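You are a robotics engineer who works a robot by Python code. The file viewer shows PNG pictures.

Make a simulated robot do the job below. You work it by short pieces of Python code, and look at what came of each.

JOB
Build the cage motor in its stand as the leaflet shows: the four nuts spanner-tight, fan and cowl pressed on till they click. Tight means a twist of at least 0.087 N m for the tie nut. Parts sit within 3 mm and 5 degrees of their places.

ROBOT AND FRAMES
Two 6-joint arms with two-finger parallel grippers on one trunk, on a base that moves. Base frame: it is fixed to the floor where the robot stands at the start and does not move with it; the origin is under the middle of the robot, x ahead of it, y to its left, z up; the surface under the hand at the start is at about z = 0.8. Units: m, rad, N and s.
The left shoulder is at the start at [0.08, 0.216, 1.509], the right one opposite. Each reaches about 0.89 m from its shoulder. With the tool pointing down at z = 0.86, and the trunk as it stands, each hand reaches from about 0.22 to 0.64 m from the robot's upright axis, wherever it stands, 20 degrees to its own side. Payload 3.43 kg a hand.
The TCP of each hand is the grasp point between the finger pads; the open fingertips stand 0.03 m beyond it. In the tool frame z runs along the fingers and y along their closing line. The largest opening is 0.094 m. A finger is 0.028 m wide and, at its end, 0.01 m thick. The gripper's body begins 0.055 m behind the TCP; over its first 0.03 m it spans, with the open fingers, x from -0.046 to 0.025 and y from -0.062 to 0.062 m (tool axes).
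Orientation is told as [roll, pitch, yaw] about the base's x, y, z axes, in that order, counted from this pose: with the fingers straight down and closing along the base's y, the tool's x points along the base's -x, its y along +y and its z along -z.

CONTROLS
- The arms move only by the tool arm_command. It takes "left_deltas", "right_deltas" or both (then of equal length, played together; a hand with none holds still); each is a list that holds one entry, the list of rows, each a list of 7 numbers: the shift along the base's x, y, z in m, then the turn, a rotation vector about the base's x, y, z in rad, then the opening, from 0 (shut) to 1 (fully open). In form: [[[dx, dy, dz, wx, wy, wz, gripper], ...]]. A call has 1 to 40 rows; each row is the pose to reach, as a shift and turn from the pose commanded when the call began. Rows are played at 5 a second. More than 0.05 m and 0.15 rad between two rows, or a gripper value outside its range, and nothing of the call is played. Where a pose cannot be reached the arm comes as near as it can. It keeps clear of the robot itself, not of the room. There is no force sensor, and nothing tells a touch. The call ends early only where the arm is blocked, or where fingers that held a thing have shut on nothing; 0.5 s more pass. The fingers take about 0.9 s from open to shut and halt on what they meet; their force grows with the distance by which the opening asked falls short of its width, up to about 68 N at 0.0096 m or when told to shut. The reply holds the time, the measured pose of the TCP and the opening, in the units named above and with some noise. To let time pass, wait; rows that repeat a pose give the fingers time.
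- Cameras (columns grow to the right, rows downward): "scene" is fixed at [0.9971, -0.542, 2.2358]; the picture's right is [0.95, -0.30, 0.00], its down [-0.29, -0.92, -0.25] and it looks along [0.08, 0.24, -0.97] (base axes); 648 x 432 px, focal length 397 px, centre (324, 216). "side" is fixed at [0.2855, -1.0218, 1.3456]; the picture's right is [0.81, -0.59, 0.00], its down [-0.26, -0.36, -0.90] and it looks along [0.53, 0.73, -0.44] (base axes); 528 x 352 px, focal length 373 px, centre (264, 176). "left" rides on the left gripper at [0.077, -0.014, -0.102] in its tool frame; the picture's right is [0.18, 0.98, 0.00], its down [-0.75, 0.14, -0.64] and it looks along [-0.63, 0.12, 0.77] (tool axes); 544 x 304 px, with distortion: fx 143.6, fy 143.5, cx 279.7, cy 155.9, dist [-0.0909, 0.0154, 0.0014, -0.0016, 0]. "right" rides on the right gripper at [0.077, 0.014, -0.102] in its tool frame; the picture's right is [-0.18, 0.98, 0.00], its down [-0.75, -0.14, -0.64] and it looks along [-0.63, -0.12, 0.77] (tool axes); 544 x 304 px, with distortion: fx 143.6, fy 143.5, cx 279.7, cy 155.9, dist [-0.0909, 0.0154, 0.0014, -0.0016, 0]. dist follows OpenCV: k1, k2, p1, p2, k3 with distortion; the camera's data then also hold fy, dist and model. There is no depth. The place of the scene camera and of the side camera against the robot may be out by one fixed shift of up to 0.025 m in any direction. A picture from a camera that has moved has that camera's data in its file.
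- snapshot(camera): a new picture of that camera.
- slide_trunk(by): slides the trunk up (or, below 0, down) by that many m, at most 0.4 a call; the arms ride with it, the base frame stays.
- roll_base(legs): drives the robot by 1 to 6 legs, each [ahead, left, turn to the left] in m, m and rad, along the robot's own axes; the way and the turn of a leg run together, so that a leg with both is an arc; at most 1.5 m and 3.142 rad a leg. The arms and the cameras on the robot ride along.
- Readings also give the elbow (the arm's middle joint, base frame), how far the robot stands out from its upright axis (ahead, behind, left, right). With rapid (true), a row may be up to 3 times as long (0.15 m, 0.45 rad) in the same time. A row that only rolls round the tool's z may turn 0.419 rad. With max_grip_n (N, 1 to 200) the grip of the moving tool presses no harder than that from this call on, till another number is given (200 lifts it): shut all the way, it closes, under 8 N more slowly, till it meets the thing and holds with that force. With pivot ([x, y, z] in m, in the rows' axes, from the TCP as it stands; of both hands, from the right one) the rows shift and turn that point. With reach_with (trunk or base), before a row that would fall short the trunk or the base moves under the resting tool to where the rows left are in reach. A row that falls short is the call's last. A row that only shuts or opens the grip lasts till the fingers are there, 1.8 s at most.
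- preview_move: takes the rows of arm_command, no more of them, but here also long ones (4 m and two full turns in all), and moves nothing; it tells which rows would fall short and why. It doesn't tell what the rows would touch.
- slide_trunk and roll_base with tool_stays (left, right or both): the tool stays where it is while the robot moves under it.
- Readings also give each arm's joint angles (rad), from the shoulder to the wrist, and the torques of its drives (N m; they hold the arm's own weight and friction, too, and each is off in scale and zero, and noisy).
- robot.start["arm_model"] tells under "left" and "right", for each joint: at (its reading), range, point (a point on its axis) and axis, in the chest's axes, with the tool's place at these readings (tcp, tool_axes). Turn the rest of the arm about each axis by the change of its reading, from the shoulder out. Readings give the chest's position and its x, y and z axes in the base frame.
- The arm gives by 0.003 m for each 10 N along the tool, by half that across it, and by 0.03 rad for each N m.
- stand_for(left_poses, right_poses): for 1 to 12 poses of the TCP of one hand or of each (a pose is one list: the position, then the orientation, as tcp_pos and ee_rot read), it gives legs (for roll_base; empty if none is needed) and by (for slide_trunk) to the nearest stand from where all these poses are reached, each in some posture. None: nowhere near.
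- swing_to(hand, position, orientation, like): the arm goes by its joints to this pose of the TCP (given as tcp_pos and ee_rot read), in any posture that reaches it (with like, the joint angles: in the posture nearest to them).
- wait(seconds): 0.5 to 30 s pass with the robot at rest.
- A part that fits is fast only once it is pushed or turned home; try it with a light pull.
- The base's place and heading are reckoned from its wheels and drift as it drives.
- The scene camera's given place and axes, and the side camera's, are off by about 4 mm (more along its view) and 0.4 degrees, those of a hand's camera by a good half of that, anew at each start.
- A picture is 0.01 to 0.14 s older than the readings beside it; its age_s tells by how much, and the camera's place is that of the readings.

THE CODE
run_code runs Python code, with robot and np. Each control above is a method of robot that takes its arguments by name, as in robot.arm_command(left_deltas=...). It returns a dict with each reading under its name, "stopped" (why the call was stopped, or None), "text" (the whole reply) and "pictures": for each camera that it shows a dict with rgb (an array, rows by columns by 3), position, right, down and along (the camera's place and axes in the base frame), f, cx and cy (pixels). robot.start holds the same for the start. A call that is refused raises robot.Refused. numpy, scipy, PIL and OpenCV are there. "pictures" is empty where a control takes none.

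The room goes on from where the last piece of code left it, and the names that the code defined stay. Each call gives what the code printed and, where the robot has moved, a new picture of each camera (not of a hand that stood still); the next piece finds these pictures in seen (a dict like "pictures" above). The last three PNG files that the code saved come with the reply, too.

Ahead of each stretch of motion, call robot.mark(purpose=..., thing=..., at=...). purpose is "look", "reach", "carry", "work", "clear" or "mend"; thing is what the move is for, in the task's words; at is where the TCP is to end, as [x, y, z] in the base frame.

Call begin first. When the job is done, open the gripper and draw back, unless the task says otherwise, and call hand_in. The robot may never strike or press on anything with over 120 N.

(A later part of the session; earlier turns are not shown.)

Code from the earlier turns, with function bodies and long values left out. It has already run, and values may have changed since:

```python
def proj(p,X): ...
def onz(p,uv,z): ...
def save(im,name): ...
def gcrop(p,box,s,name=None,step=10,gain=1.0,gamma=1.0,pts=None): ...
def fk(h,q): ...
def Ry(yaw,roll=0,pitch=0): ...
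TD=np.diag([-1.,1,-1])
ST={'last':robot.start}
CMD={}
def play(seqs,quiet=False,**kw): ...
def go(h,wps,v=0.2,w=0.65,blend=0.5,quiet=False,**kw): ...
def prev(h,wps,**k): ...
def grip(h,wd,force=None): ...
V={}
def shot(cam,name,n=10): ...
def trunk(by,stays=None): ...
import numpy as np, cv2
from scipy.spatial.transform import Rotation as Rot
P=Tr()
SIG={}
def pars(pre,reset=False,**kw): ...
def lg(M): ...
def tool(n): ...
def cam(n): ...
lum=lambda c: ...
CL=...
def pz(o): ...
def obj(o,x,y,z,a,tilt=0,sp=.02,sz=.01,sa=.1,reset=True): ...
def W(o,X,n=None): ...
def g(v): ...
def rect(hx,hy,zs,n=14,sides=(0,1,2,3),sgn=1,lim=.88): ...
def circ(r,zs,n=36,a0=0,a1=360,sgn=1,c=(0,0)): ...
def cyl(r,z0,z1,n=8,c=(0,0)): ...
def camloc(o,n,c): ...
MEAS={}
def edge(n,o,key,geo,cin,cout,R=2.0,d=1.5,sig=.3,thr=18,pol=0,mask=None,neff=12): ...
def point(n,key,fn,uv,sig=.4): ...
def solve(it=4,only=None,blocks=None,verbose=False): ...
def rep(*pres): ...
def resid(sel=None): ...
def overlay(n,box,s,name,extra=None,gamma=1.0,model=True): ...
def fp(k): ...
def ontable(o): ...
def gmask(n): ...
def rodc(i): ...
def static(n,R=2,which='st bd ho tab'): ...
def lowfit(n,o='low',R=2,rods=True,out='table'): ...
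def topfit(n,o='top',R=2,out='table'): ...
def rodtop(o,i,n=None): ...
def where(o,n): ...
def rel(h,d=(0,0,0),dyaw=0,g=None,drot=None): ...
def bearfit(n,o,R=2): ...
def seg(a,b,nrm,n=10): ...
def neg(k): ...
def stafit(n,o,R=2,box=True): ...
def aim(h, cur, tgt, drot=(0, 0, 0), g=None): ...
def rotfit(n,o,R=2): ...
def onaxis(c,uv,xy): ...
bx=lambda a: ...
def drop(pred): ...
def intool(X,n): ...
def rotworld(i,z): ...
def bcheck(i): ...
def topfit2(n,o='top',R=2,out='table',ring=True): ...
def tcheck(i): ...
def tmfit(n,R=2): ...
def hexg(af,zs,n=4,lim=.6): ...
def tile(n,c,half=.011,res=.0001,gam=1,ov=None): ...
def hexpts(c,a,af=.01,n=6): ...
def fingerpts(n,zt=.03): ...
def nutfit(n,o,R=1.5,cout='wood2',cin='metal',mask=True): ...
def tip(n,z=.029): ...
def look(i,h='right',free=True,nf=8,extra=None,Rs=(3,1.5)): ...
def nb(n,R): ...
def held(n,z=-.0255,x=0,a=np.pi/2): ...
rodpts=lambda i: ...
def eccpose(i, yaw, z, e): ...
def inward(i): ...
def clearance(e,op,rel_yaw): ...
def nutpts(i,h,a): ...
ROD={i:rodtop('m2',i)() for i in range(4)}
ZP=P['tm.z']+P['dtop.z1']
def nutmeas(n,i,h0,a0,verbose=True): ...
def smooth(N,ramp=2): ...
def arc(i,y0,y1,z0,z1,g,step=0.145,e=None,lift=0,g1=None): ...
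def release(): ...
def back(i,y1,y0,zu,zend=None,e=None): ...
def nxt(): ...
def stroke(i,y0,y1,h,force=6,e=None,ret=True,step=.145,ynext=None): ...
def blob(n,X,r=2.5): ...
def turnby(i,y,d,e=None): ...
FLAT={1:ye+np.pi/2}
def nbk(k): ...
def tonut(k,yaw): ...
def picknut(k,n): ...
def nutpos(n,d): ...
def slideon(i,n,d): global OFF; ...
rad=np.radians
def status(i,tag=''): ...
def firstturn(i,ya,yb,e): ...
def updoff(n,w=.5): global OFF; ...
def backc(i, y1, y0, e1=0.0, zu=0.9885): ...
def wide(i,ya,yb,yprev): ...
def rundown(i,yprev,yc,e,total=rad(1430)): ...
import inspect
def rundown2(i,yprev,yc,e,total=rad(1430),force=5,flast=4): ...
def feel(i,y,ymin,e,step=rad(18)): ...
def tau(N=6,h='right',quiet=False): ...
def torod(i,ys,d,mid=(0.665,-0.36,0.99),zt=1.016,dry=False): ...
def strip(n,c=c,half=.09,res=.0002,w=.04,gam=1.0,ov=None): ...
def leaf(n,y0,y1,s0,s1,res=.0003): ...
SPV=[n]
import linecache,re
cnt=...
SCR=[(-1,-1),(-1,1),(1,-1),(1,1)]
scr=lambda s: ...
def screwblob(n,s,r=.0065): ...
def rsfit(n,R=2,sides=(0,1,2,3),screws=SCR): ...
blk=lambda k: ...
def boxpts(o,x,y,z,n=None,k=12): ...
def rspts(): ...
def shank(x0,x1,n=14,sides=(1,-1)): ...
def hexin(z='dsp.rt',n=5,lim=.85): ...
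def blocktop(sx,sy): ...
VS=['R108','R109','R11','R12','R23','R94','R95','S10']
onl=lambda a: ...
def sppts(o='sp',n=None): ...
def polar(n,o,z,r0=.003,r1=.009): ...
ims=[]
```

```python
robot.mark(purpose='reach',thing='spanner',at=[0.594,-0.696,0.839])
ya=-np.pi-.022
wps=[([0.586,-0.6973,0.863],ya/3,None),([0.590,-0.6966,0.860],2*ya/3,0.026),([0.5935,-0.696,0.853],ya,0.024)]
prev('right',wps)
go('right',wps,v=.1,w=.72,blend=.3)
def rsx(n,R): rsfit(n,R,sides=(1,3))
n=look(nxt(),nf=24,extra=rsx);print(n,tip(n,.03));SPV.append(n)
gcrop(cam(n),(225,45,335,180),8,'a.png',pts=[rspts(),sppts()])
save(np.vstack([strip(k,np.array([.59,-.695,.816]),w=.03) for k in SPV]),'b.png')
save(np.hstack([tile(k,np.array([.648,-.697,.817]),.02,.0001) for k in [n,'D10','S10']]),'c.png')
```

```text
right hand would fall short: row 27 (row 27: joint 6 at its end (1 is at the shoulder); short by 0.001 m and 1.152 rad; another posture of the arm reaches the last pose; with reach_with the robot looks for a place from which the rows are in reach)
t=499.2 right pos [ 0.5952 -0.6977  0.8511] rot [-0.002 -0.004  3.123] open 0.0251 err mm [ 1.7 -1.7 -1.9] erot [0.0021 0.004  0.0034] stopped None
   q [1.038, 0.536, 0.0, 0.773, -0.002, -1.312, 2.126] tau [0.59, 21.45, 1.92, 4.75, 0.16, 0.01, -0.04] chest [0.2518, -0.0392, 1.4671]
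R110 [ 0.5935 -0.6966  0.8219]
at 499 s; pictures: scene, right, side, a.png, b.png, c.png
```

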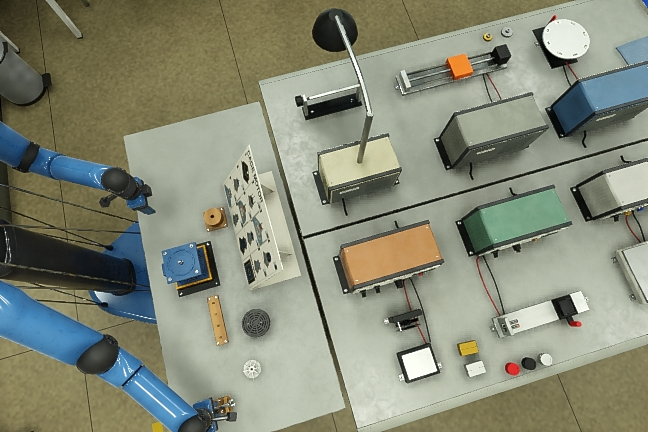

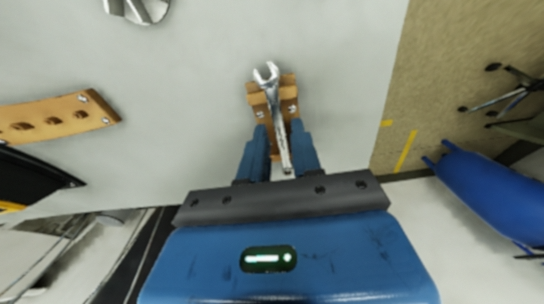

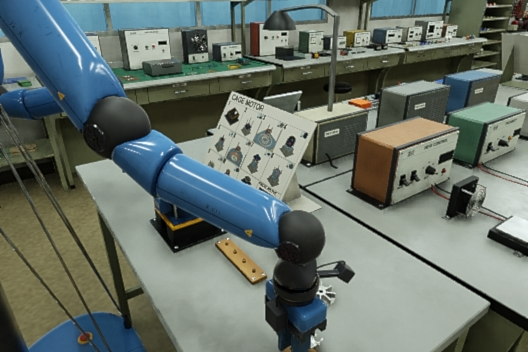

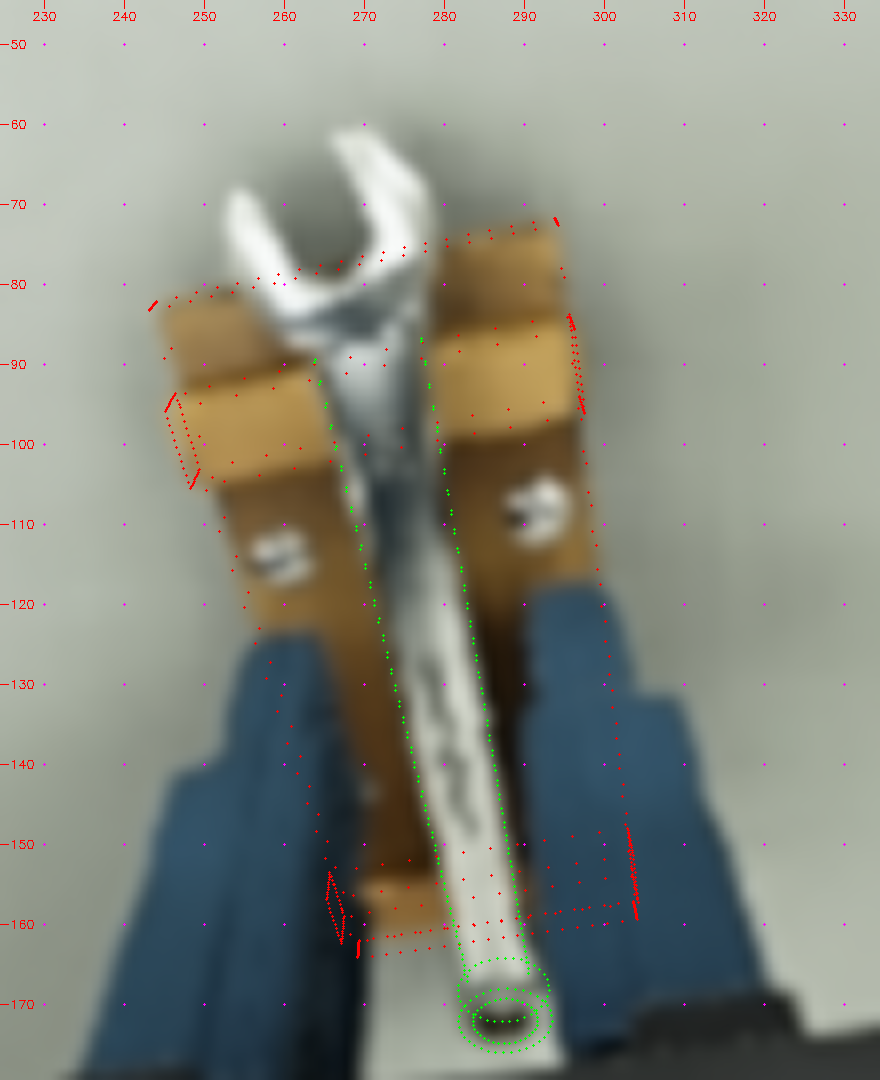

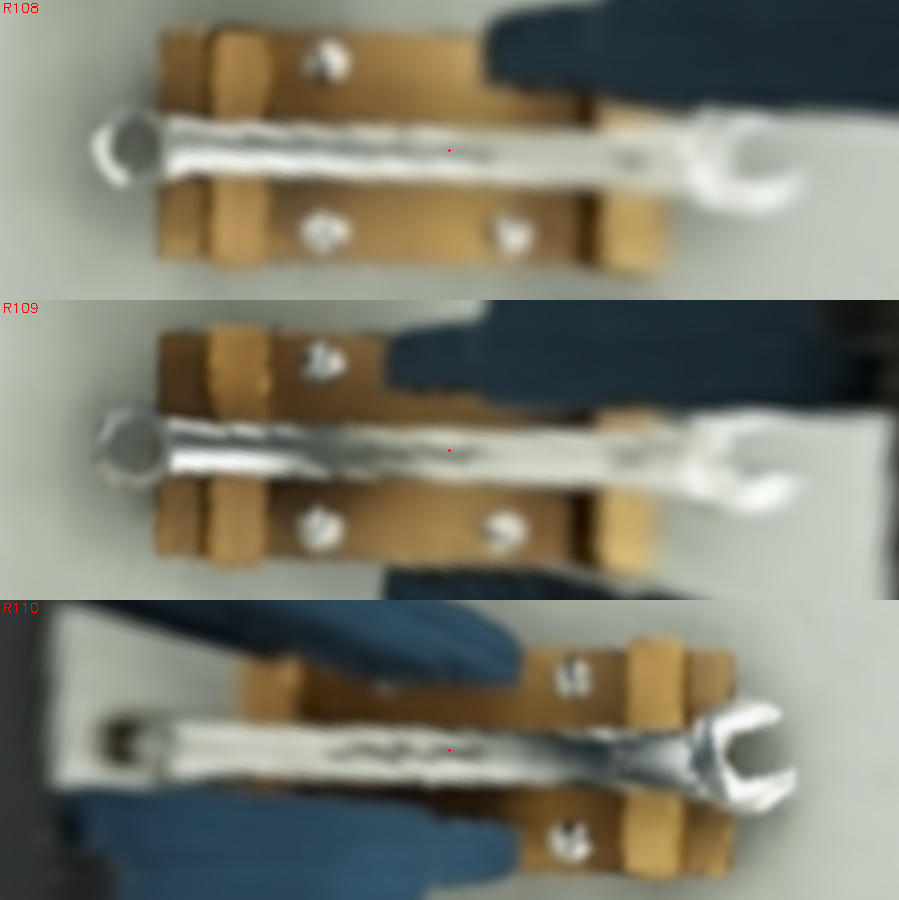

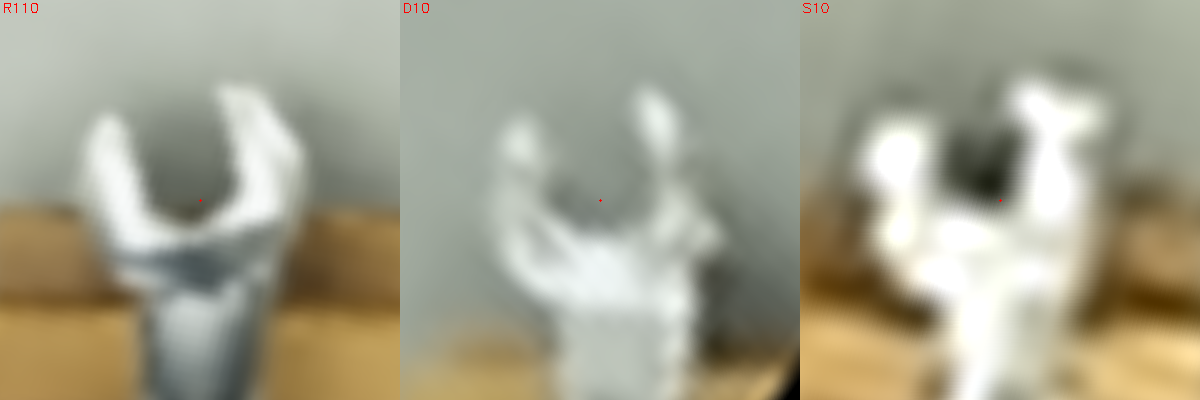

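```python
pars('dsp',True,jx=(.1238,.001),jy=(.0005,.001),ja=(rad(15),.05),jg=(.00515,.0004),jt=(.0023,.0007),jr=(.0058,.001))
def jawgeo(z='dsp.jt',n=7,both=True):
    def f(cc=None):
        a=P['dsp.ja'];u=np.array([np.cos(a),np.sin(a),0]);v=np.array([-u[1],u[0],0]);c=np.array([P['dsp.jx'],P['dsp.jy'],0])
        x=np.tile(np.linspace(-.0015,.0055,n),2)[:,None];s=np.repeat([1,-1],n)[:,None]
        return [c+x*u+s*v*P['dsp.jg']+[0,0,k*g(z)] for k in((1,-1) if both else (1,))],np.tile(u,(2*n,1)),-s*v
    return f
def throat():
    def f(cc=None):
        a=P['dsp.ja']+np.pi+np.linspace(-.9,.9,9);N=np.c_[np.cos(a),np.sin(a),0*a]
        return [np.array([P['dsp.jx'],P['dsp.jy'],P['dsp.jt']])+N*.0058],np.cross([0,0,1],N),-N
    return f
VS.append('R110')
CL['bright']=lambda c:lum(c)>150
for R in (2,1.5,1.2):
    edge('R110','sp','sh',shank(.02,.105),'any','wood2',R=R,chan=[-1,0,1],mask=gmask('R110'),thr=10)
    edge('R110','sp','jaw',jawgeo(both=False),'bright','any',R=R,pol=-1,d=1.3);edge('R110','sp','thr',throat(),'bright','any',R=R,pol=-1,d=1.3)
    for k in('R108','R109'): edge(k,'sp','thr',throat(),'bright','any',R=R,pol=-1,d=1.2,thr=10,sig=.5)
    solve(3,only=onl,blocks=blk)
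rep('rs','sp','dsp');resid(lambda k:k[0] in('R108','R109','R110') and k[1] in('rs','sp'))
def jawpts(o='sp',n=None): return W(o,np.vstack(jawgeo(n=12,both=False)()[0]+throat()()[0]),n)
save(np.hstack([tile(k,np.array([.65,-.697,P['sp.z']+P['dsp.jt']]),.016,.00008,ov=jawpts()) for k in ['R110','D10','R12']]),'a.png')
print(tip('R110',.03),intool(W('sp',[.066,0,0]),'R110'),intool(W('sp',[.116,0,0]),'R110'))
```

```text
rs x=589.3(0.1) y=-695.2(0.1) z=799.9(0.1) a=-17.5(1.9)
sp x=527.1(0.1) y=-694.2(0.1) z=814.7(0.1) a=-26.4(1.6)
dsp ro=8.0(0.0) af=10.4(0.0) rt=3.4(0.1) rb=-4.0(0.0) w=5.3(0.1) w2=6.1(0.1) t=0.6(0.1) ha=0.0(0.0) ri=5.6(0.0) jx=124.0(0.2) jy=1.8(0.2) ja=267.1(25.6) jg=5.2(0.1) jt=2.2(0.3) jr=5.8(0.0)
R108 rs/o:23:0.7 rs/e:10:0.7 sp/sh:28:0.9 sp/ri:36:0.9 sp/thr:9:0.6
R109 rs/o:10:0.9 rs/e:10:0.4 sp/sh:26:1.0 sp/ri:34:0.4 sp/thr:9:0.7
R110 rs/o:7:0.9 sp/sh:22:1.0 sp/jaw:14:0.2 sp/thr:9:0.6
[ 0.5935 -0.6966  0.8218] [ 0.0005 -0.0007 -0.0371] [-0.0495 -0.0004 -0.0369]
at 499 s; pictures: a.png
```

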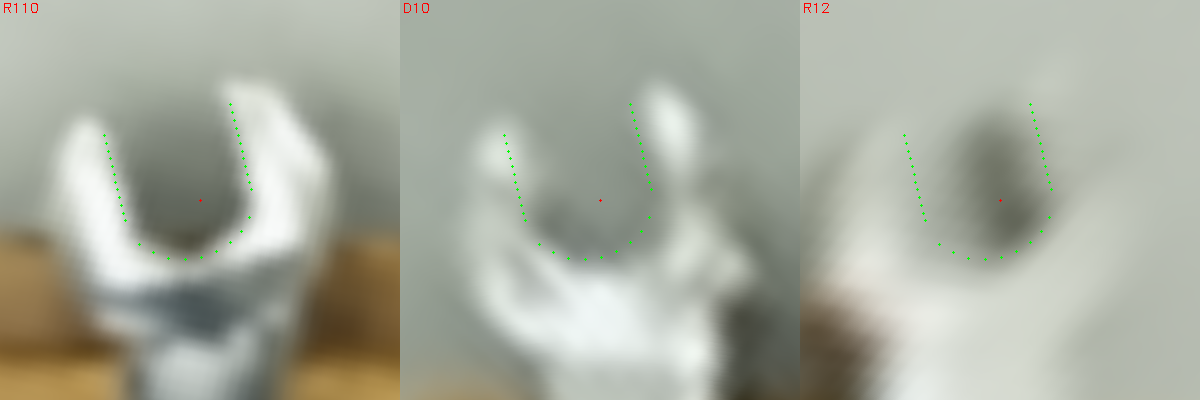

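```python
tgt=W('sp',[.068,0,0]);tgt[2]=.809
go('right',[aim('right',tip('R110',.03),tgt,drot=(0,0,-.005),g=.02)],v=.035,blend=.3)
n=look(nxt(),nf=12,extra=rsx);print(n,tip(n,.03),intool(W('sp',[.068,0,0]),n),intool(W('sp',[.118,0,0]),n))
dd=intool(W('sp',[.068,0,0]),n)
if abs(dd[1])<.0009 and -.026<dd[2]<-.0225:
    grip('right',0,45)
    n=look(nxt(),nf=24,extra=rsx);print(n,tip(n,.03));NG=n;GRASP=list(CMD['right'])
    gcrop(cam(n),(225,45,335,180),8,'a.png',pts=[rspts(),sppts(),jawpts()])
```

```text
t=500.2 right pos [ 0.5956 -0.6974  0.8412] rot [-0.004 -0.004  3.112] open 0.0211 err mm [ 0.6 -2.1  1. ] erot [ 0.0041  0.0039 -0.0026] stopped None
   q [1.035, 0.564, 0.0, 0.686, -0.002, -1.253, 2.138] tau [0.5, 21.58, 1.73, 3.98, 0.1, 0.09, -0.05] chest [0.2518, -0.0393, 1.4671]
R111 [ 0.595  -0.6958  0.8106] [-0.      0.0001 -0.0258] [-0.05   -0.     -0.0256]
t=501.5 right pos [ 0.5953 -0.6972  0.8407] rot [-0.002  0.004  3.114] open 0.0103 err mm [ 0.3 -1.9  0.5] erot [ 0.0019 -0.0041 -0.0006] stopped None
   q [1.038, 0.559, 0.0, 0.693, 0.003, -1.251, 2.133] tau [0.64, 21.32, 2.1, 4.52, 0.15, -0.07, -0.07] chest [0.2517, -0.0392, 1.4671]
R112 [ 0.5952 -0.6958  0.8099]
at 502 s; pictures: scene, right, side, a.png
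```

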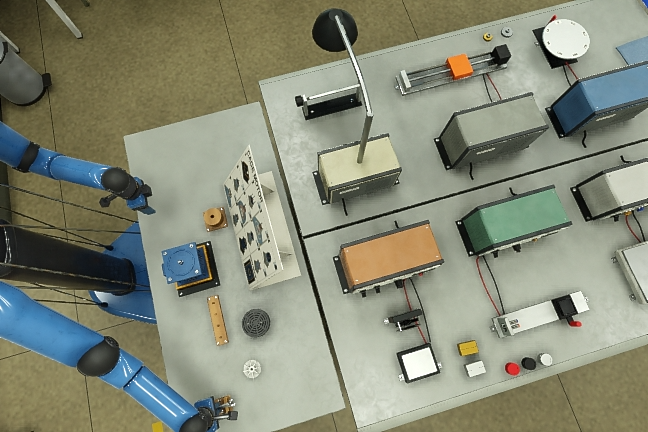

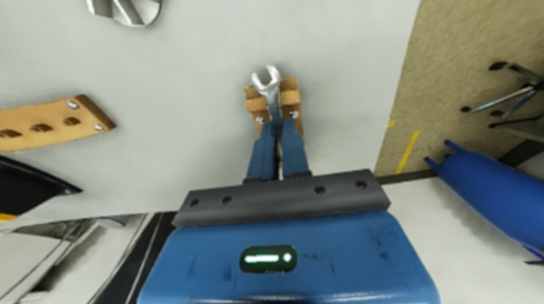

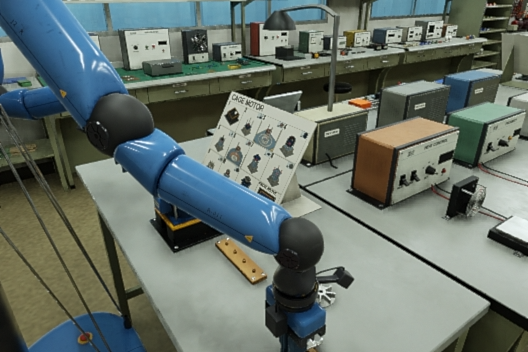

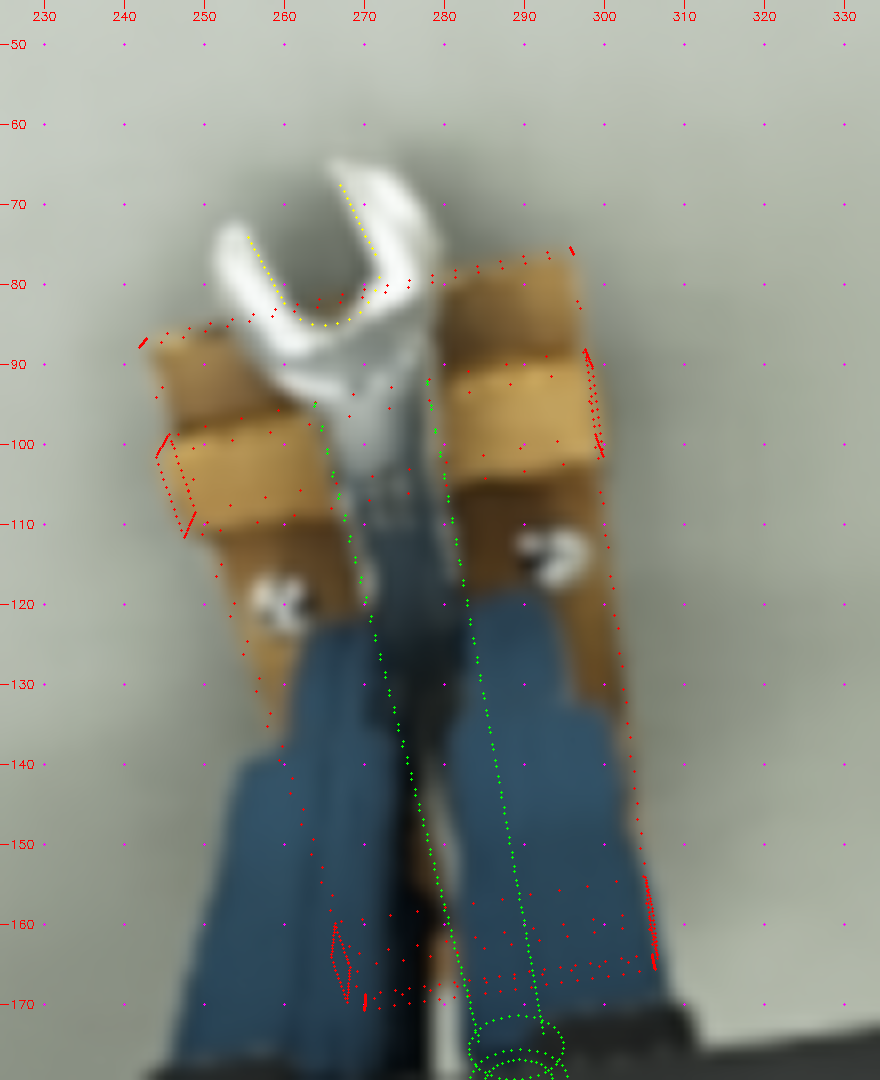

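```python
o0=intool(W('sp',[0,0,0]),NG);o1=intool(W('sp',[.1,0,0]),NG);print(o0,o1,intool(W('sp',[P['dsp.jx'],P['dsp.jy'],P['dsp.jt']]),NG))
rows=[]
for i,names in [(0,['R97','R98','R99','R100','R101','R102']),(3,['R82','R97','R99','R100','R101','R102']),(1,['R93','R100','R99','R102','R68','R73'])]:
    rows.append(np.hstack([tile(k,np.r_[ROD[i][:2],ZP+.005],.010,.0001,.8,ov=nutpts(i,0,FLAT[i])[:0]) for k in names]))
save(np.vstack(rows),'a.png')
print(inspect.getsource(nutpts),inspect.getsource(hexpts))
for k,i in [('R100',0),('R101',0),('R100',3),('R99',3),('R102',3),('R93',1)]:
    nutmeas(k,i,0,FLAT[i])
```

```text
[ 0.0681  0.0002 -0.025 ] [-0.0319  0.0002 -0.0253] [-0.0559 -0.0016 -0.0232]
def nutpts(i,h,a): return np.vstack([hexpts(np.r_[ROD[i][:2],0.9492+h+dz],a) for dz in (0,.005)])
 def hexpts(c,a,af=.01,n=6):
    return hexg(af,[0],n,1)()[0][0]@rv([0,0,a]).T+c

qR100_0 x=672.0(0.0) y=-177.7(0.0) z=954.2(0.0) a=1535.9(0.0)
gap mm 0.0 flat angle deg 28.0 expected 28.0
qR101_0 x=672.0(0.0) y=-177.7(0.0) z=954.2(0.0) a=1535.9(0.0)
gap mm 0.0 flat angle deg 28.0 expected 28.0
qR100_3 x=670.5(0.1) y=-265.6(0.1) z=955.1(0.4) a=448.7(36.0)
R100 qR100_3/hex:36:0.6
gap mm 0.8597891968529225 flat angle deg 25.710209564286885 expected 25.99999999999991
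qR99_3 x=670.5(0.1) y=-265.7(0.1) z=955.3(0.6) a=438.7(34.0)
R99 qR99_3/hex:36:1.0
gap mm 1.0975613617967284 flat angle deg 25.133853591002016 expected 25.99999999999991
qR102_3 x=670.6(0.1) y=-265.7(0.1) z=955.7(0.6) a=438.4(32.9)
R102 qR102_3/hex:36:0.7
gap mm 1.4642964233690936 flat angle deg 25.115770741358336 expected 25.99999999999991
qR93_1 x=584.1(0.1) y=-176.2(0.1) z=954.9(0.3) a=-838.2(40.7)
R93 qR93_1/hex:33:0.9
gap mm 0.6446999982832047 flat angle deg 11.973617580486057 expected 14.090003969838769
at 502 s; pictures: a.png
```

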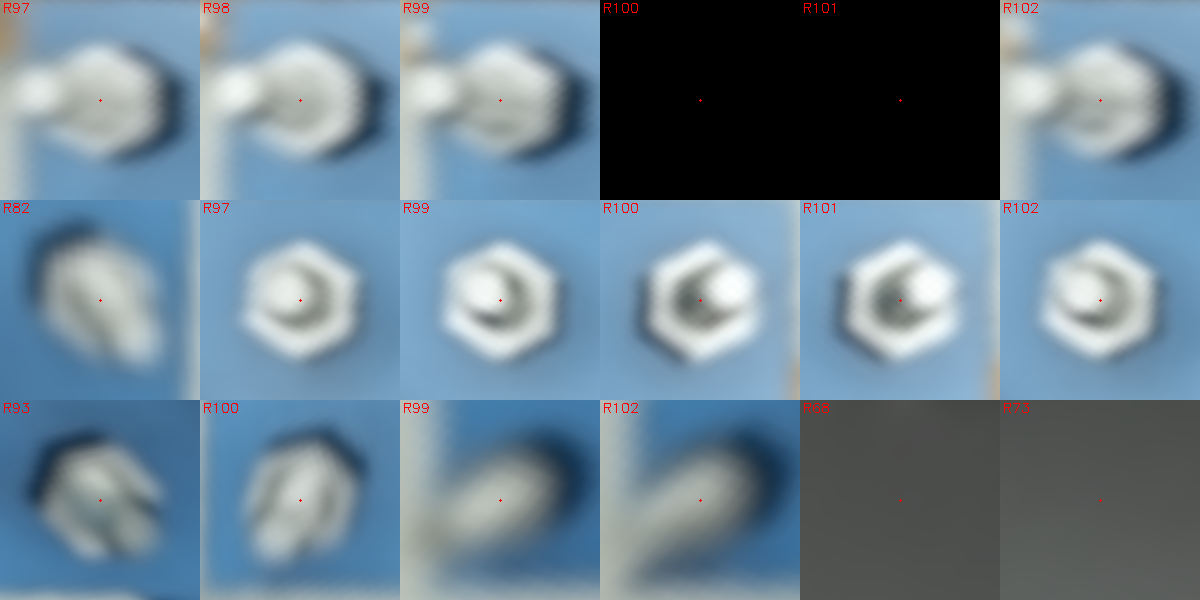

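```python
FLAT[3]=rad(25.3);FLAT[1]=rad(13)
obj('@sp',o0[0],o0[1],-.0254,np.pi,sp=.0004,sz=.0003,sa=.004)
def JL(o='@sp',off=.0013,z=-.0028):
    a=P['dsp.ja'];t,M=pz(o);return M@np.array([P['dsp.jx']+off*np.cos(a),P['dsp.jy']+off*np.sin(a),z])+t
print(JL())
def sppose(i,yaw,zb,off=(.0004,-.0004)):
    return np.r_[ROD[i][:2]-np.array(off),zb]-Ry(yaw).apply(JL())
def spyaw(i,near):
    y=FLAT[i]-P['dsp.ja']-P['@sp.a']-np.pi/2
    return y+round((near-y)/rad(60))*rad(60)
ys=spyaw(3,rad(-80));pe=sppose(3,ys,.9642);print(np.degrees(ys),pe)
robot.mark(purpose='carry',thing='spanner',at=list(sppose(3,ys,.950)))
trunk(0.04)
y0=-np.pi-.027;f=lambda a:y0+a*(ys-y0)
wps=[([0.61,-0.62,0.96],f(.25),None),([pe[0]-.02,pe[1]-.09,1.008],f(.8),None),([pe[0],pe[1]-.004,1.008],f(.99),None),(pe,ys,None)]
prev('right',wps)
go('right',wps,v=.2,w=.7,blend=.4)
n=look(nxt(),extra=tmfit,nf=16)
def jawW(n,o='@sp'):
    t,M=tool(n);return (M@TD)@JL(o)+t
print(n,'jaw-rod mm',(jawW(n)-ROD[3])*1e3)
gcrop(cam(n),(240,55,295,105),16,'a.png',pts=[jawpts('@sp',n),nutpts(3,0,FLAT[3])[36:]])
```

```text
[-0.0571 -0.0019 -0.0282]
-80.00263396451518 [ 0.682  -0.3211  0.9924]
t=502.6 left pos [0.5536 0.0274 0.9731] rot [-0.004 -0.002 -0.002] open 0.061 err mm [ 1.6 -2.6 -1.9] erot [-0.004 -0.002 -0.002] stopped None
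   q [-0.588, -0.248, 0.0, 2.033, 0.002, -1.78, 0.583] tau [0.18, 4.2, 0.59, 6.51, -0.1, -0.04, 0.24] chest [0.2517, -0.0396, 1.5088]
t=502.6 right pos [ 0.595  -0.6953  0.8796] rot [-0.002  0.002  3.114] open 0.0103 err mm [-0.   0.  -0.6] erot [ 0.0019 -0.0021 -0.0006] stopped None
   q [1.038, 0.559, 0.0, 0.693, 0.003, -1.251, 2.133] tau [1.15, 22.3, 1.95, 4.16, 0.16, 0.09, -0.09] chest [0.2517, -0.0396, 1.5088]
[-0.84, 0.0]
every row is in reach
t=506.3 right pos [ 0.6808 -0.3226  0.9924] rot [-0.004  0.    -1.395] open 0.0103 err mm [-1.2 -1.5  0. ] erot [-0.0007  0.0039  0.0013] stopped None
   q [0.192, 0.01, 0.0, 1.838, 0.0, -1.85, 1.208] tau [1.38, 10.89, 1.84, 5.28, 0.32, 0.05, -0.05] chest [0.2515, -0.0394, 1.5088]
R113 jaw-rod mm [-1.317  -0.6399  3.0371]
at 506 s; pictures: scene, right, left, side, a.png
```

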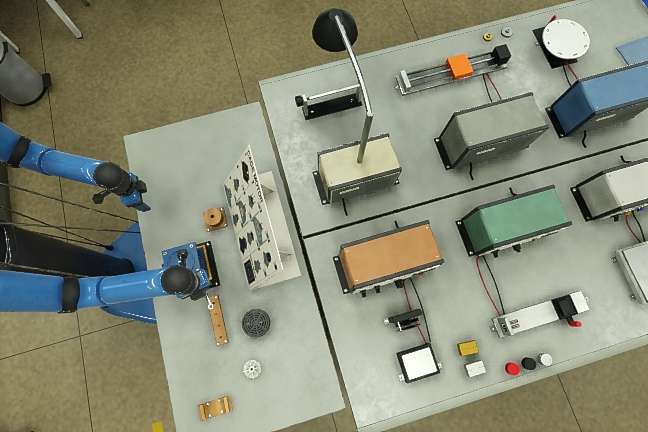

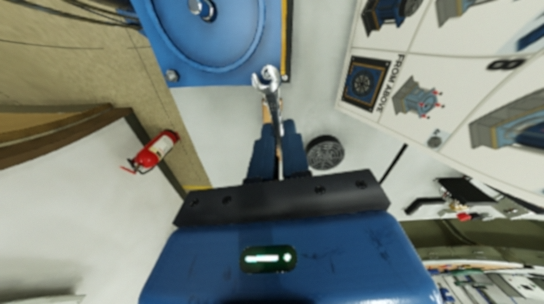

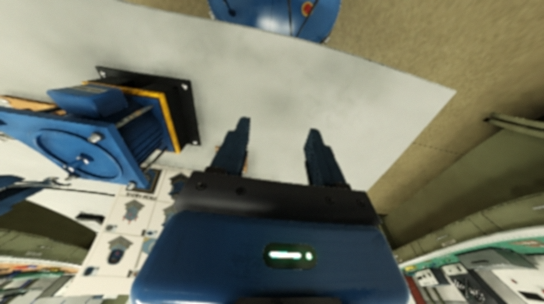

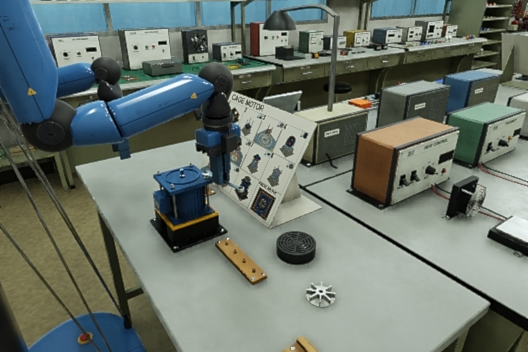

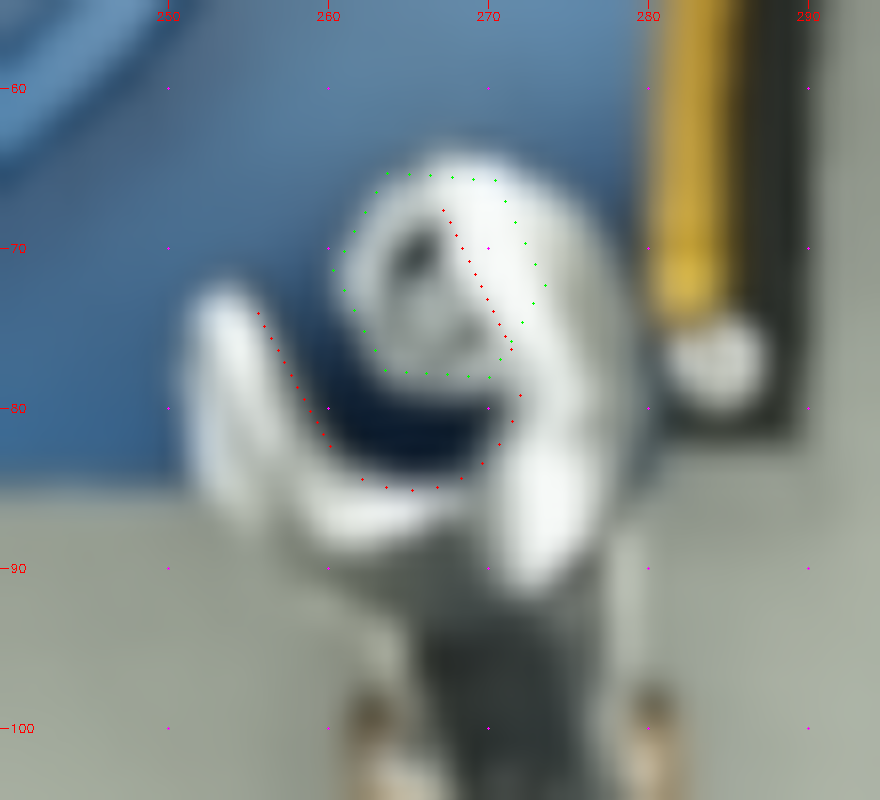

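```python
def headmask(n,m=.0013):
    c=cam(n);A=W('@sp',np.r_[np.zeros((1,3)),np.eye(3)],n);Mx=A[1:]-A[0];zt=W('@sp',[P['dsp.jx'],0,P['dsp.jt']],n)[2];a=P['dsp.ja']
    def f(u):
        L=(np.atleast_2d(onz(c,u,zt))-A[0])@Mx.T-[P['dsp.jx'],P['dsp.jy'],0];x=L[:,0]*np.cos(a)+L[:,1]*np.sin(a);y=-L[:,0]*np.sin(a)+L[:,1]*np.cos(a)
        return ((abs(y)<.0052-m)&(x>-.0058+m))|(x>.007+m)
    return f
def nutin(n,i,a0=None,sa=.04):
    o='qq';obj(o,ROD[i][0],ROD[i][1],ZP+.0054,FLAT[i] if a0 is None else a0,sp=.0004,sz=.00001,sa=sa)
    for R in (1.8,1.3,1.1):
        edge(n,o,'hex',hexg(.010,[0],n=6,lim=.75),'white','any',pol=-1,R=R,d=1.2,neff=20,mask=headmask(n))
        solve(2,only=lambda a:a.startswith(o+'.'),blocks=lambda k:k[0]==n)
    k=len(MEAS.get((n,o,'hex'),[[]])[0]);X=W(o,[0,0,0])
    print('  nut',i,'d mm',np.round((X-ROD[i])[:2]*1e3,2),'flat',round(np.degrees(P['qq.a'])%60,1),'+-',round(np.degrees(SIG['qq.a']),1),'pts',k);drop(lambda k:k[1]==o);return X,P['qq.a']
def jawin(n,i=None):
    c=cam(n)
    def m(u):
        if i is None: return np.ones(len(u),bool)
        return np.linalg.norm((np.atleast_2d(onz(c,u,ZP+.0054))-ROD[i])[:,:2],axis=1)>.0072
    for R in (1.5,1.1):
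        edge(n,'@sp','jaw',jawgeo(both=False),'white','dim',R=R,pol=-1,d=1.3,mask=m);edge(n,'@sp','thr',throat(),'white','dim',R=R,pol=-1,d=1.3,mask=m)
        solve(2,only=lambda a:a in('@sp.x','@sp.y'),blocks=lambda k:k[0]==n and k[1]=='@sp')
    rep('@sp');resid(lambda k:k[0]==n and k[1]=='@sp');drop(lambda k:k[1]=='@sp')
def jerr(n,X):
    u=W('@sp',[np.cos(P['dsp.ja']),np.sin(P['dsp.ja']),0],n)-W('@sp',[0,0,0],n);v=np.cross([0,0,1],u);e=jawW(n)-X
    print(f'  {n} jaw-nut along {e[:2]@u[:2]*1e3:.2f} across {e[:2]@v[:2]*1e3:.2f} mm; jaw bottom over plate {(jawW(n)[2]-ZP)*1e3:.2f}; jaw normal {np.degrees(np.arctan2(v[1],v[0]))%60:.1f}');return e[:2]@u[:2],e[:2]@v[:2],np.arctan2(v[1],v[0])
jawin(NG);jawin(n,3);X,a=nutin(n,3);jerr(n,X)
nutmeas(n,2,0,FLAT[2])
save(np.hstack([tile(n,np.r_[ROD[i][:2],ZP+.0054],.012,.00008,.8,ov=hexpts(np.r_[ROD[i][:2],0],FLAT[i])) for i in(3,2)]),'a.png')
```

```text
@sp x=68.0(0.1) y=-0.0(0.1) z=-25.4(0.0) a=3141.6(0.0)
R112 @sp/jaw:6:0.6 @sp/thr:9:1.7
@sp x=68.4(0.1) y=-0.2(0.1) z=-25.4(0.0) a=3141.6(0.0)
R113 @sp/jaw:7:1.2 @sp/thr:9:1.2
  nut 3 d mm [ 0.21 -0.47] flat 25.5 +- 1.7 pts 18
  R113 jaw-nut along 0.32 across 1.94 mm; jaw bottom over plate 15.05; jaw normal 25.3
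qR113_2 x=582.8(0.1) y=-264.6(0.1) z=955.0(0.3) a=2395.0(55.8)
R113 qR113_2/hex:16:1.0
gap mm 0.7679764682523293 flat angle deg 17.224554950564766 expected 19.999999999999687
at 506 s; pictures: a.png
```

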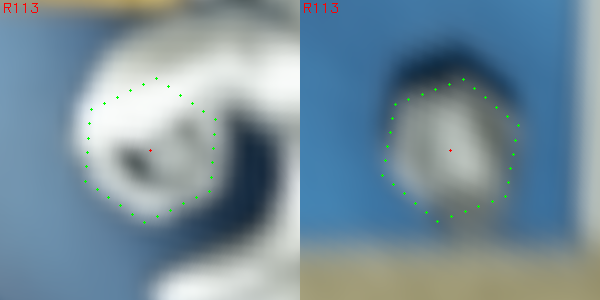

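```python
P['@sp.x']=.0682;P['@sp.y']=.00005
X=(X*2+np.r_[ROD[3][:2],X[2]])/3
cur=jawW(n)
go('right',[aim('right',cur,np.r_[X[:2],.9622]),aim('right',cur,np.r_[X[:2],ZP+.0066])],v=.015,blend=.3)
n=look(nxt(),extra=tmfit,nf=16);jerr(n,X);X2,a=nutin(n,3);jerr(n,X2)
def jview(n,file='a.png',i=None):
    c=cam(n);a=P['dsp.ja'];u=np.array([np.cos(a),np.sin(a),0]);v=np.array([-u[1],u[0],0]);s=np.arange(.014,-.014,-.00007)
    U,Vv=np.meshgrid(s,s,indexing='ij');L=np.array([P['dsp.jx'],P['dsp.jy'],P['dsp.jt']])+U[...,None]*u+Vv[...,None]*v
    uv=proj(c,W('@sp',L,n)).astype(np.float32);im=np.clip(cv2.remap(c['rgb'].astype(np.float32),uv[...,0],uv[...,1],cv2.INTER_CUBIC),0,255).astype(np.uint8).copy()
    for y in(-.0052,.0052):
        for x in np.arange(-.002,.007,.001): cv2.circle(im,(int(round((.014-y)/.00007)),int(round((.014-x)/.00007))),1,(255,0,0),-1)
    cv2.circle(im,(200,int((.014+.0058)/.00007)),1,(255,0,0),-1)
    if i is not None:
        A=W('@sp',np.r_[np.zeros((1,3)),np.eye(3)],n);Mx=A[1:]-A[0];zt=W('@sp',[P['dsp.jx'],0,P['dsp.jt']],n)[2]
        Q=(onz(c,proj(c,hexpts(np.r_[NUT[i][:2],ZP+.0054],FLAT[i])),zt)-A[0])@Mx.T-[P['dsp.jx'],P['dsp.jy'],0]
        for q_ in Q: cv2.circle(im,(int(round((.014-q_@v)/.00007)),int(round((.014-q_@u)/.00007))),1,(0,255,0),-1)
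    cv2.putText(im,n,(2,12),0,.45,(255,0,0),1)
    if file: save(im,file)
    return im
NUT={i:ROD[i].copy() for i in range(4)};NUT[3]=X
save(np.hstack([jview(NG,None),jview('R113',None,3),jview(n,None,3)]),'a.png')
```

```text
t=507.4 right pos [ 0.684  -0.3219  0.9827] rot [-0.004  0.    -1.397] open 0.0103 err mm [ 0.4 -1.2 -1.2] erot [-0.0007  0.0039 -0.0007] stopped None
   q [0.19, 0.012, 0.0, 1.808, 0.0, -1.824, 1.211] tau [0.95, 11.07, 2.0, 5.04, 0.15, 0.06, -0.09] chest [0.2514, -0.0392, 1.5088]
  R114 jaw-nut along -0.38 across -0.67 mm; jaw bottom over plate 6.67; jaw normal 25.2
  nut 3 d mm [ 0.03 -0.4 ] flat 26.3 +- 1.7 pts 18
  R114 jaw-nut along -0.35 across -0.81 mm; jaw bottom over plate 6.67; jaw normal 25.2
at 507 s; pictures: scene, right, side, a.png
```

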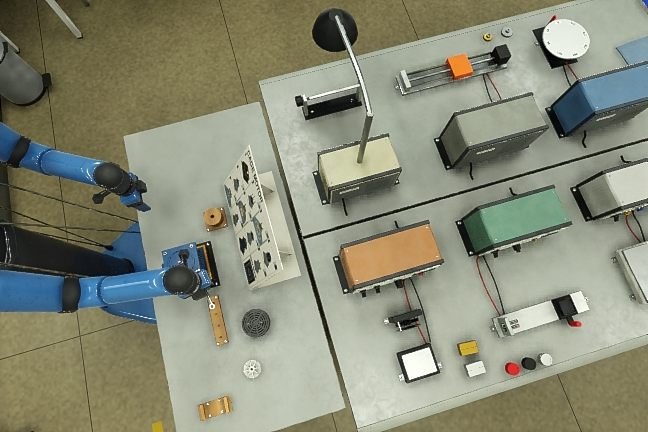

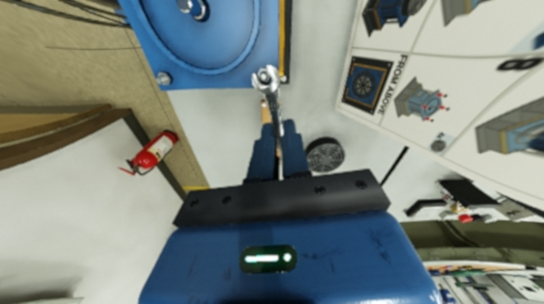

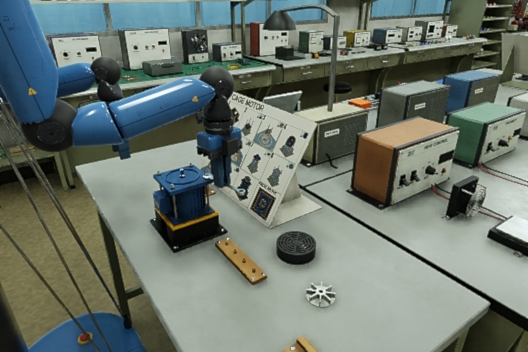

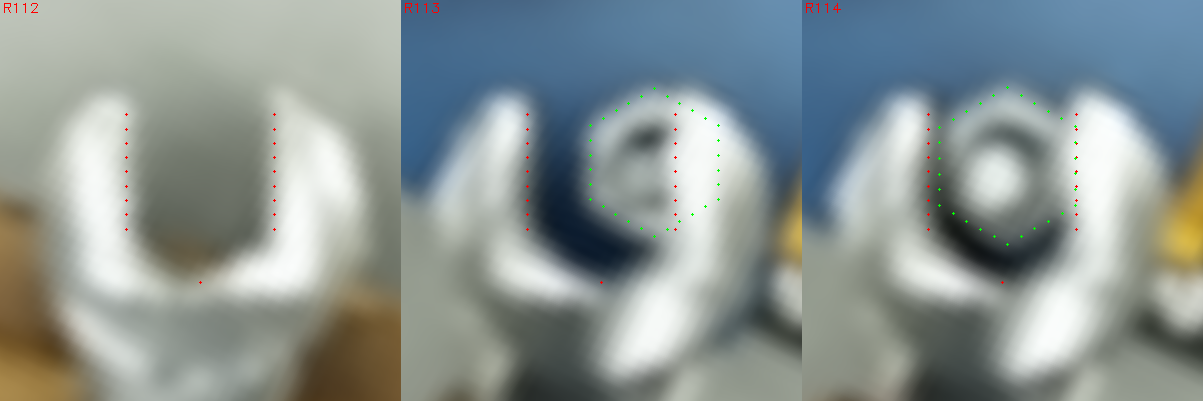

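```python
def seton(i,n,zb=.0010):
    X=NUT[i]
    for k in range(3):
        al,ac,_=jerr(n,X)
        if abs(ac)<.00022: break
        go('right',[aim('right',jawW(n),np.r_[X[:2],ZP+.0060])],v=.01,blend=.2,quiet=True)
        n=look(nxt(),extra=tmfit,nf=16)
    t0=np.array(ST['last']['right_joint torques'])
    go('right',[aim('right',jawW(n),np.r_[X[:2],ZP+zb])],v=.008,blend=.2)
    print('  dtau',np.round(np.array(ST['last']['right_joint torques'])-t0,2))
    n2=look(nxt(),extra=tmfit,nf=16,free=False);jerr(n2,X)
    save(np.hstack([jview(n,None,i),jview(n2,None,i)]),'a.png');return n2
robot.mark(purpose='work',thing='tie nut',at=list(sppose(3,ys,.950)))
n=seton(3,n,.002)
shot('side','Dq',20);c=dict(cam('D10'),rgb=V['Dq']['rgb'])
gcrop(c,(190,165,260,205),14,'b.png',pts=[sppts('@sp',n),jawpts('@sp',n)])
```

```text
R114 jaw-nut along -0.38 across -0.67 mm; jaw bottom over plate 6.67; jaw normal 25.2
  R115 jaw-nut along 1.11 across -0.04 mm; jaw bottom over plate 6.19; jaw normal 25.2
t=509.1 right pos [ 0.6833 -0.3211  0.9811] rot [-0.002  0.009 -1.395] open 0.0103 err mm [0.  0.6 2. ] erot [0.0085 0.0035 0.0013] stopped None
   q [0.195, 0.012, 0.0, 1.799, 0.009, -1.817, 1.206] tau [1.19, 10.64, 1.83, 4.36, -0.43, 0.32, -0.04] chest [0.2508, -0.0397, 1.5096]
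  dtau [-0.05 -0.72 -0.12 -0.76 -0.68  0.25  0.06]
  R116 jaw-nut along 0.74 across -0.05 mm; jaw bottom over plate 4.53; jaw normal 25.3
at 509 s; pictures: scene, side, a.png, b.png
```

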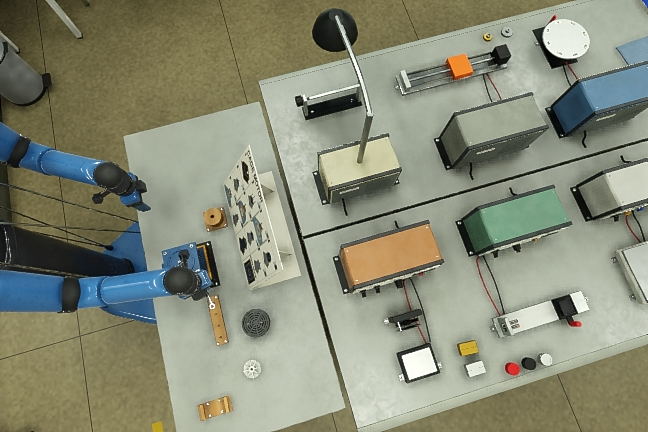

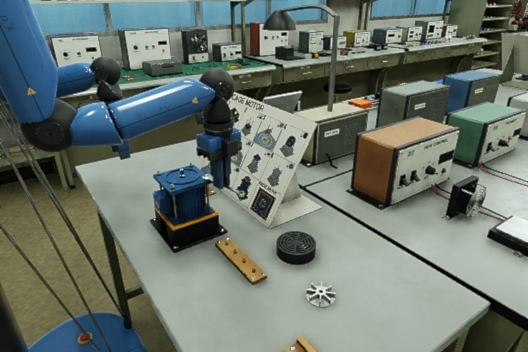

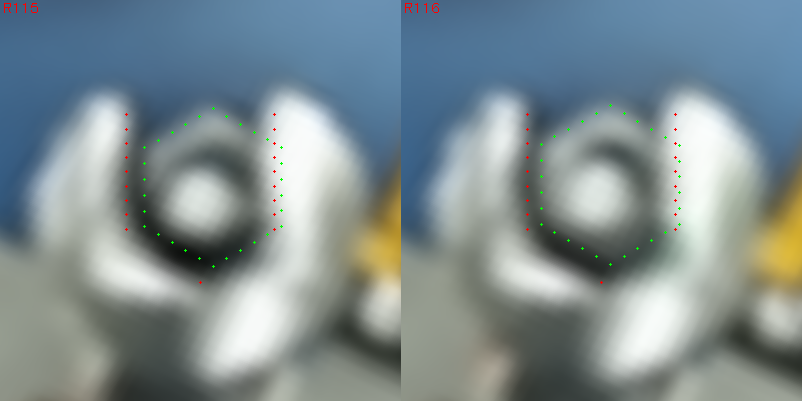

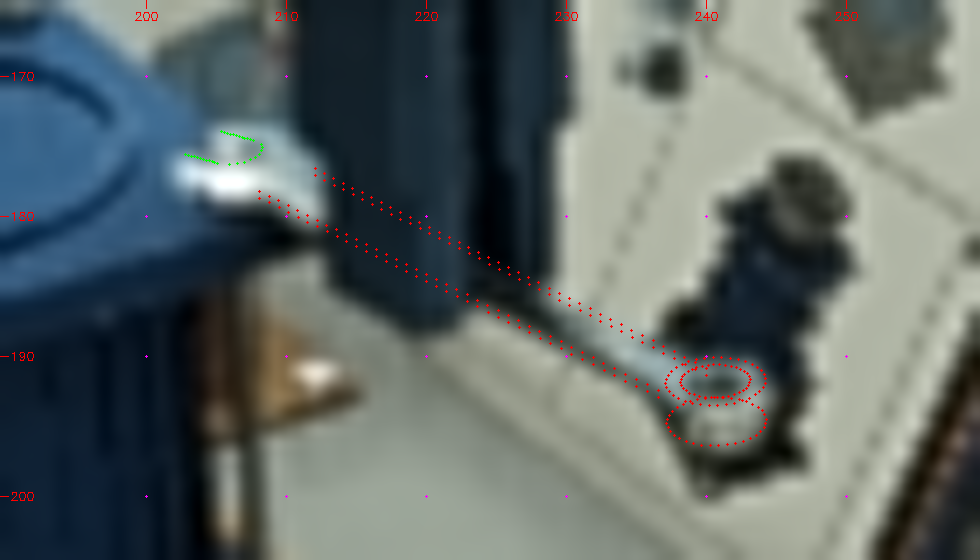

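```python
p0,R0,g0=CMD['right'];p0=p0.copy()
def wig(p0,R0,offs,dz):
    seq=[(p0+[0,0,z],Rot.from_rotvec([0,0,o/.055])*R0,0.) for o,z in zip(offs,np.broadcast_to(dz,len(offs)))]
    return play({'right':seq})
offs=np.array([0,-.2,-.45,-.7,-.4,0,.3,.6,.9,1.2,.9,.5,.2])*1e-3
wig(p0,R0,offs,.0010)
n=look(nxt(),extra=tmfit,nf=16,free=False);jerr(n,NUT[3])
save(np.hstack([jview('R116',None,3),jview(n,None,3)]),'a.png')
```

```text
t=511.9 right pos [ 0.6835 -0.321   0.9798] rot [ 0.003 -0.003 -1.393] open 0.0103 err mm [ 0.2  0.7 -0.3] erot [-0.0024 -0.0035 -0.0003] stopped None
   q [0.192, 0.005, 0.0, 1.806, 0.0, -1.806, 1.206] tau [0.92, 9.99, 1.86, 4.69, -0.53, -0.23, -0.15] chest [0.2521, -0.0397, 1.5081]
  R117 jaw-nut along 0.10 across -0.06 mm; jaw bottom over plate 3.02; jaw normal 25.4
at 512 s; pictures: scene, side, a.png
```

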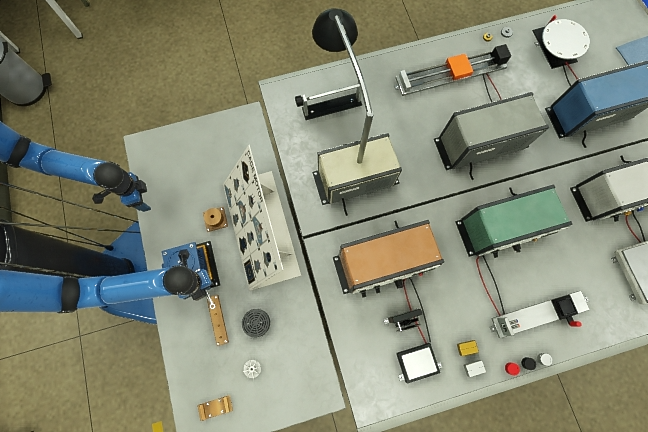

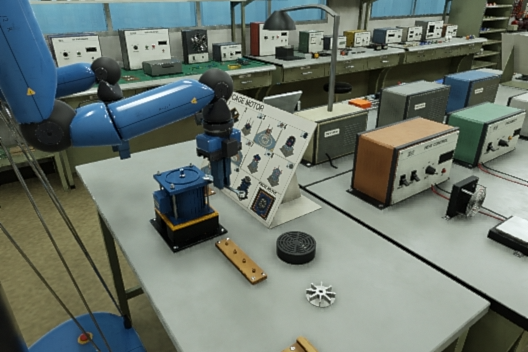

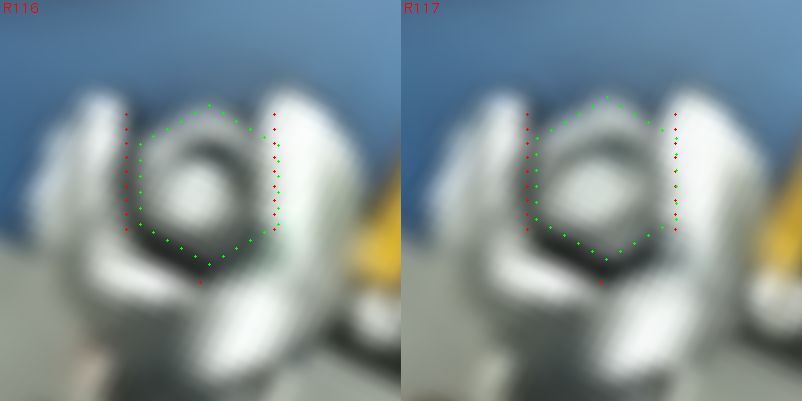

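```python
def wrench(t=None,base=None):
    r=ST['last'];q=np.array(r['right_joint angles'],float);t=np.array(r['right_joint torques']) if t is None else t
    p,M=fk('right',q)[:2];X=p+M@TD@JL();J=[]
    for j in range(7):
        dq=np.zeros(7);dq[j]=1e-5;p2,M2=fk('right',q+dq)[:2];X2=p2+M2@TD@JL()
        J.append(np.r_[(X2-X)/1e-5,lg(M2@M.T)[2]/1e-5])
    J=np.array(J);s=np.array([.6,1.5,50,.7,.08,.08,.03])
    A=np.vstack([-J/s[:,None],[0,0,1/3,0]]);b=np.r_[(t-(TB if base is None else base))/s,0]
    w=np.linalg.lstsq(A,b,rcond=None)[0];return w
TB=np.array([0.95,11.0,1.9,5.0,.20,.06,-.075])
w=wrench();print('F,T on hand',np.round(w,2))
go('right',[rel('right',(w[0]/4500,w[1]/4500,-.0019))],v=.006,blend=.2)
n=look(nxt(),extra=tmfit,nf=16,free=False);jerr(n,NUT[3]);print('F,T on hand',np.round(wrench(),2))
save(np.hstack([jview('R117',None,3),jview(n,None,3)]),'a.png')
```

```text
F,T on hand [1.86 2.67 0.87 0.06]
t=512.7 right pos [ 0.6829 -0.3225  0.978 ] rot [ 0.001 -0.003 -1.393] open 0.0103 err mm [-0.8 -1.4 -0.2] erot [-0.0028 -0.0015 -0.0003] stopped None
   q [0.188, 0.007, 0.0, 1.798, -0.002, -1.801, 1.206] tau [0.86, 11.33, 1.69, 4.96, -0.01, -0.01, -0.13] chest [0.2518, -0.04, 1.5081]
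  R118 jaw-nut along 0.05 across 0.01 mm; jaw bottom over plate 0.69; jaw normal 25.5
F,T on hand [ 0.45  0.87 -0.03 -0.02]
at 513 s; pictures: scene, side, a.png
```

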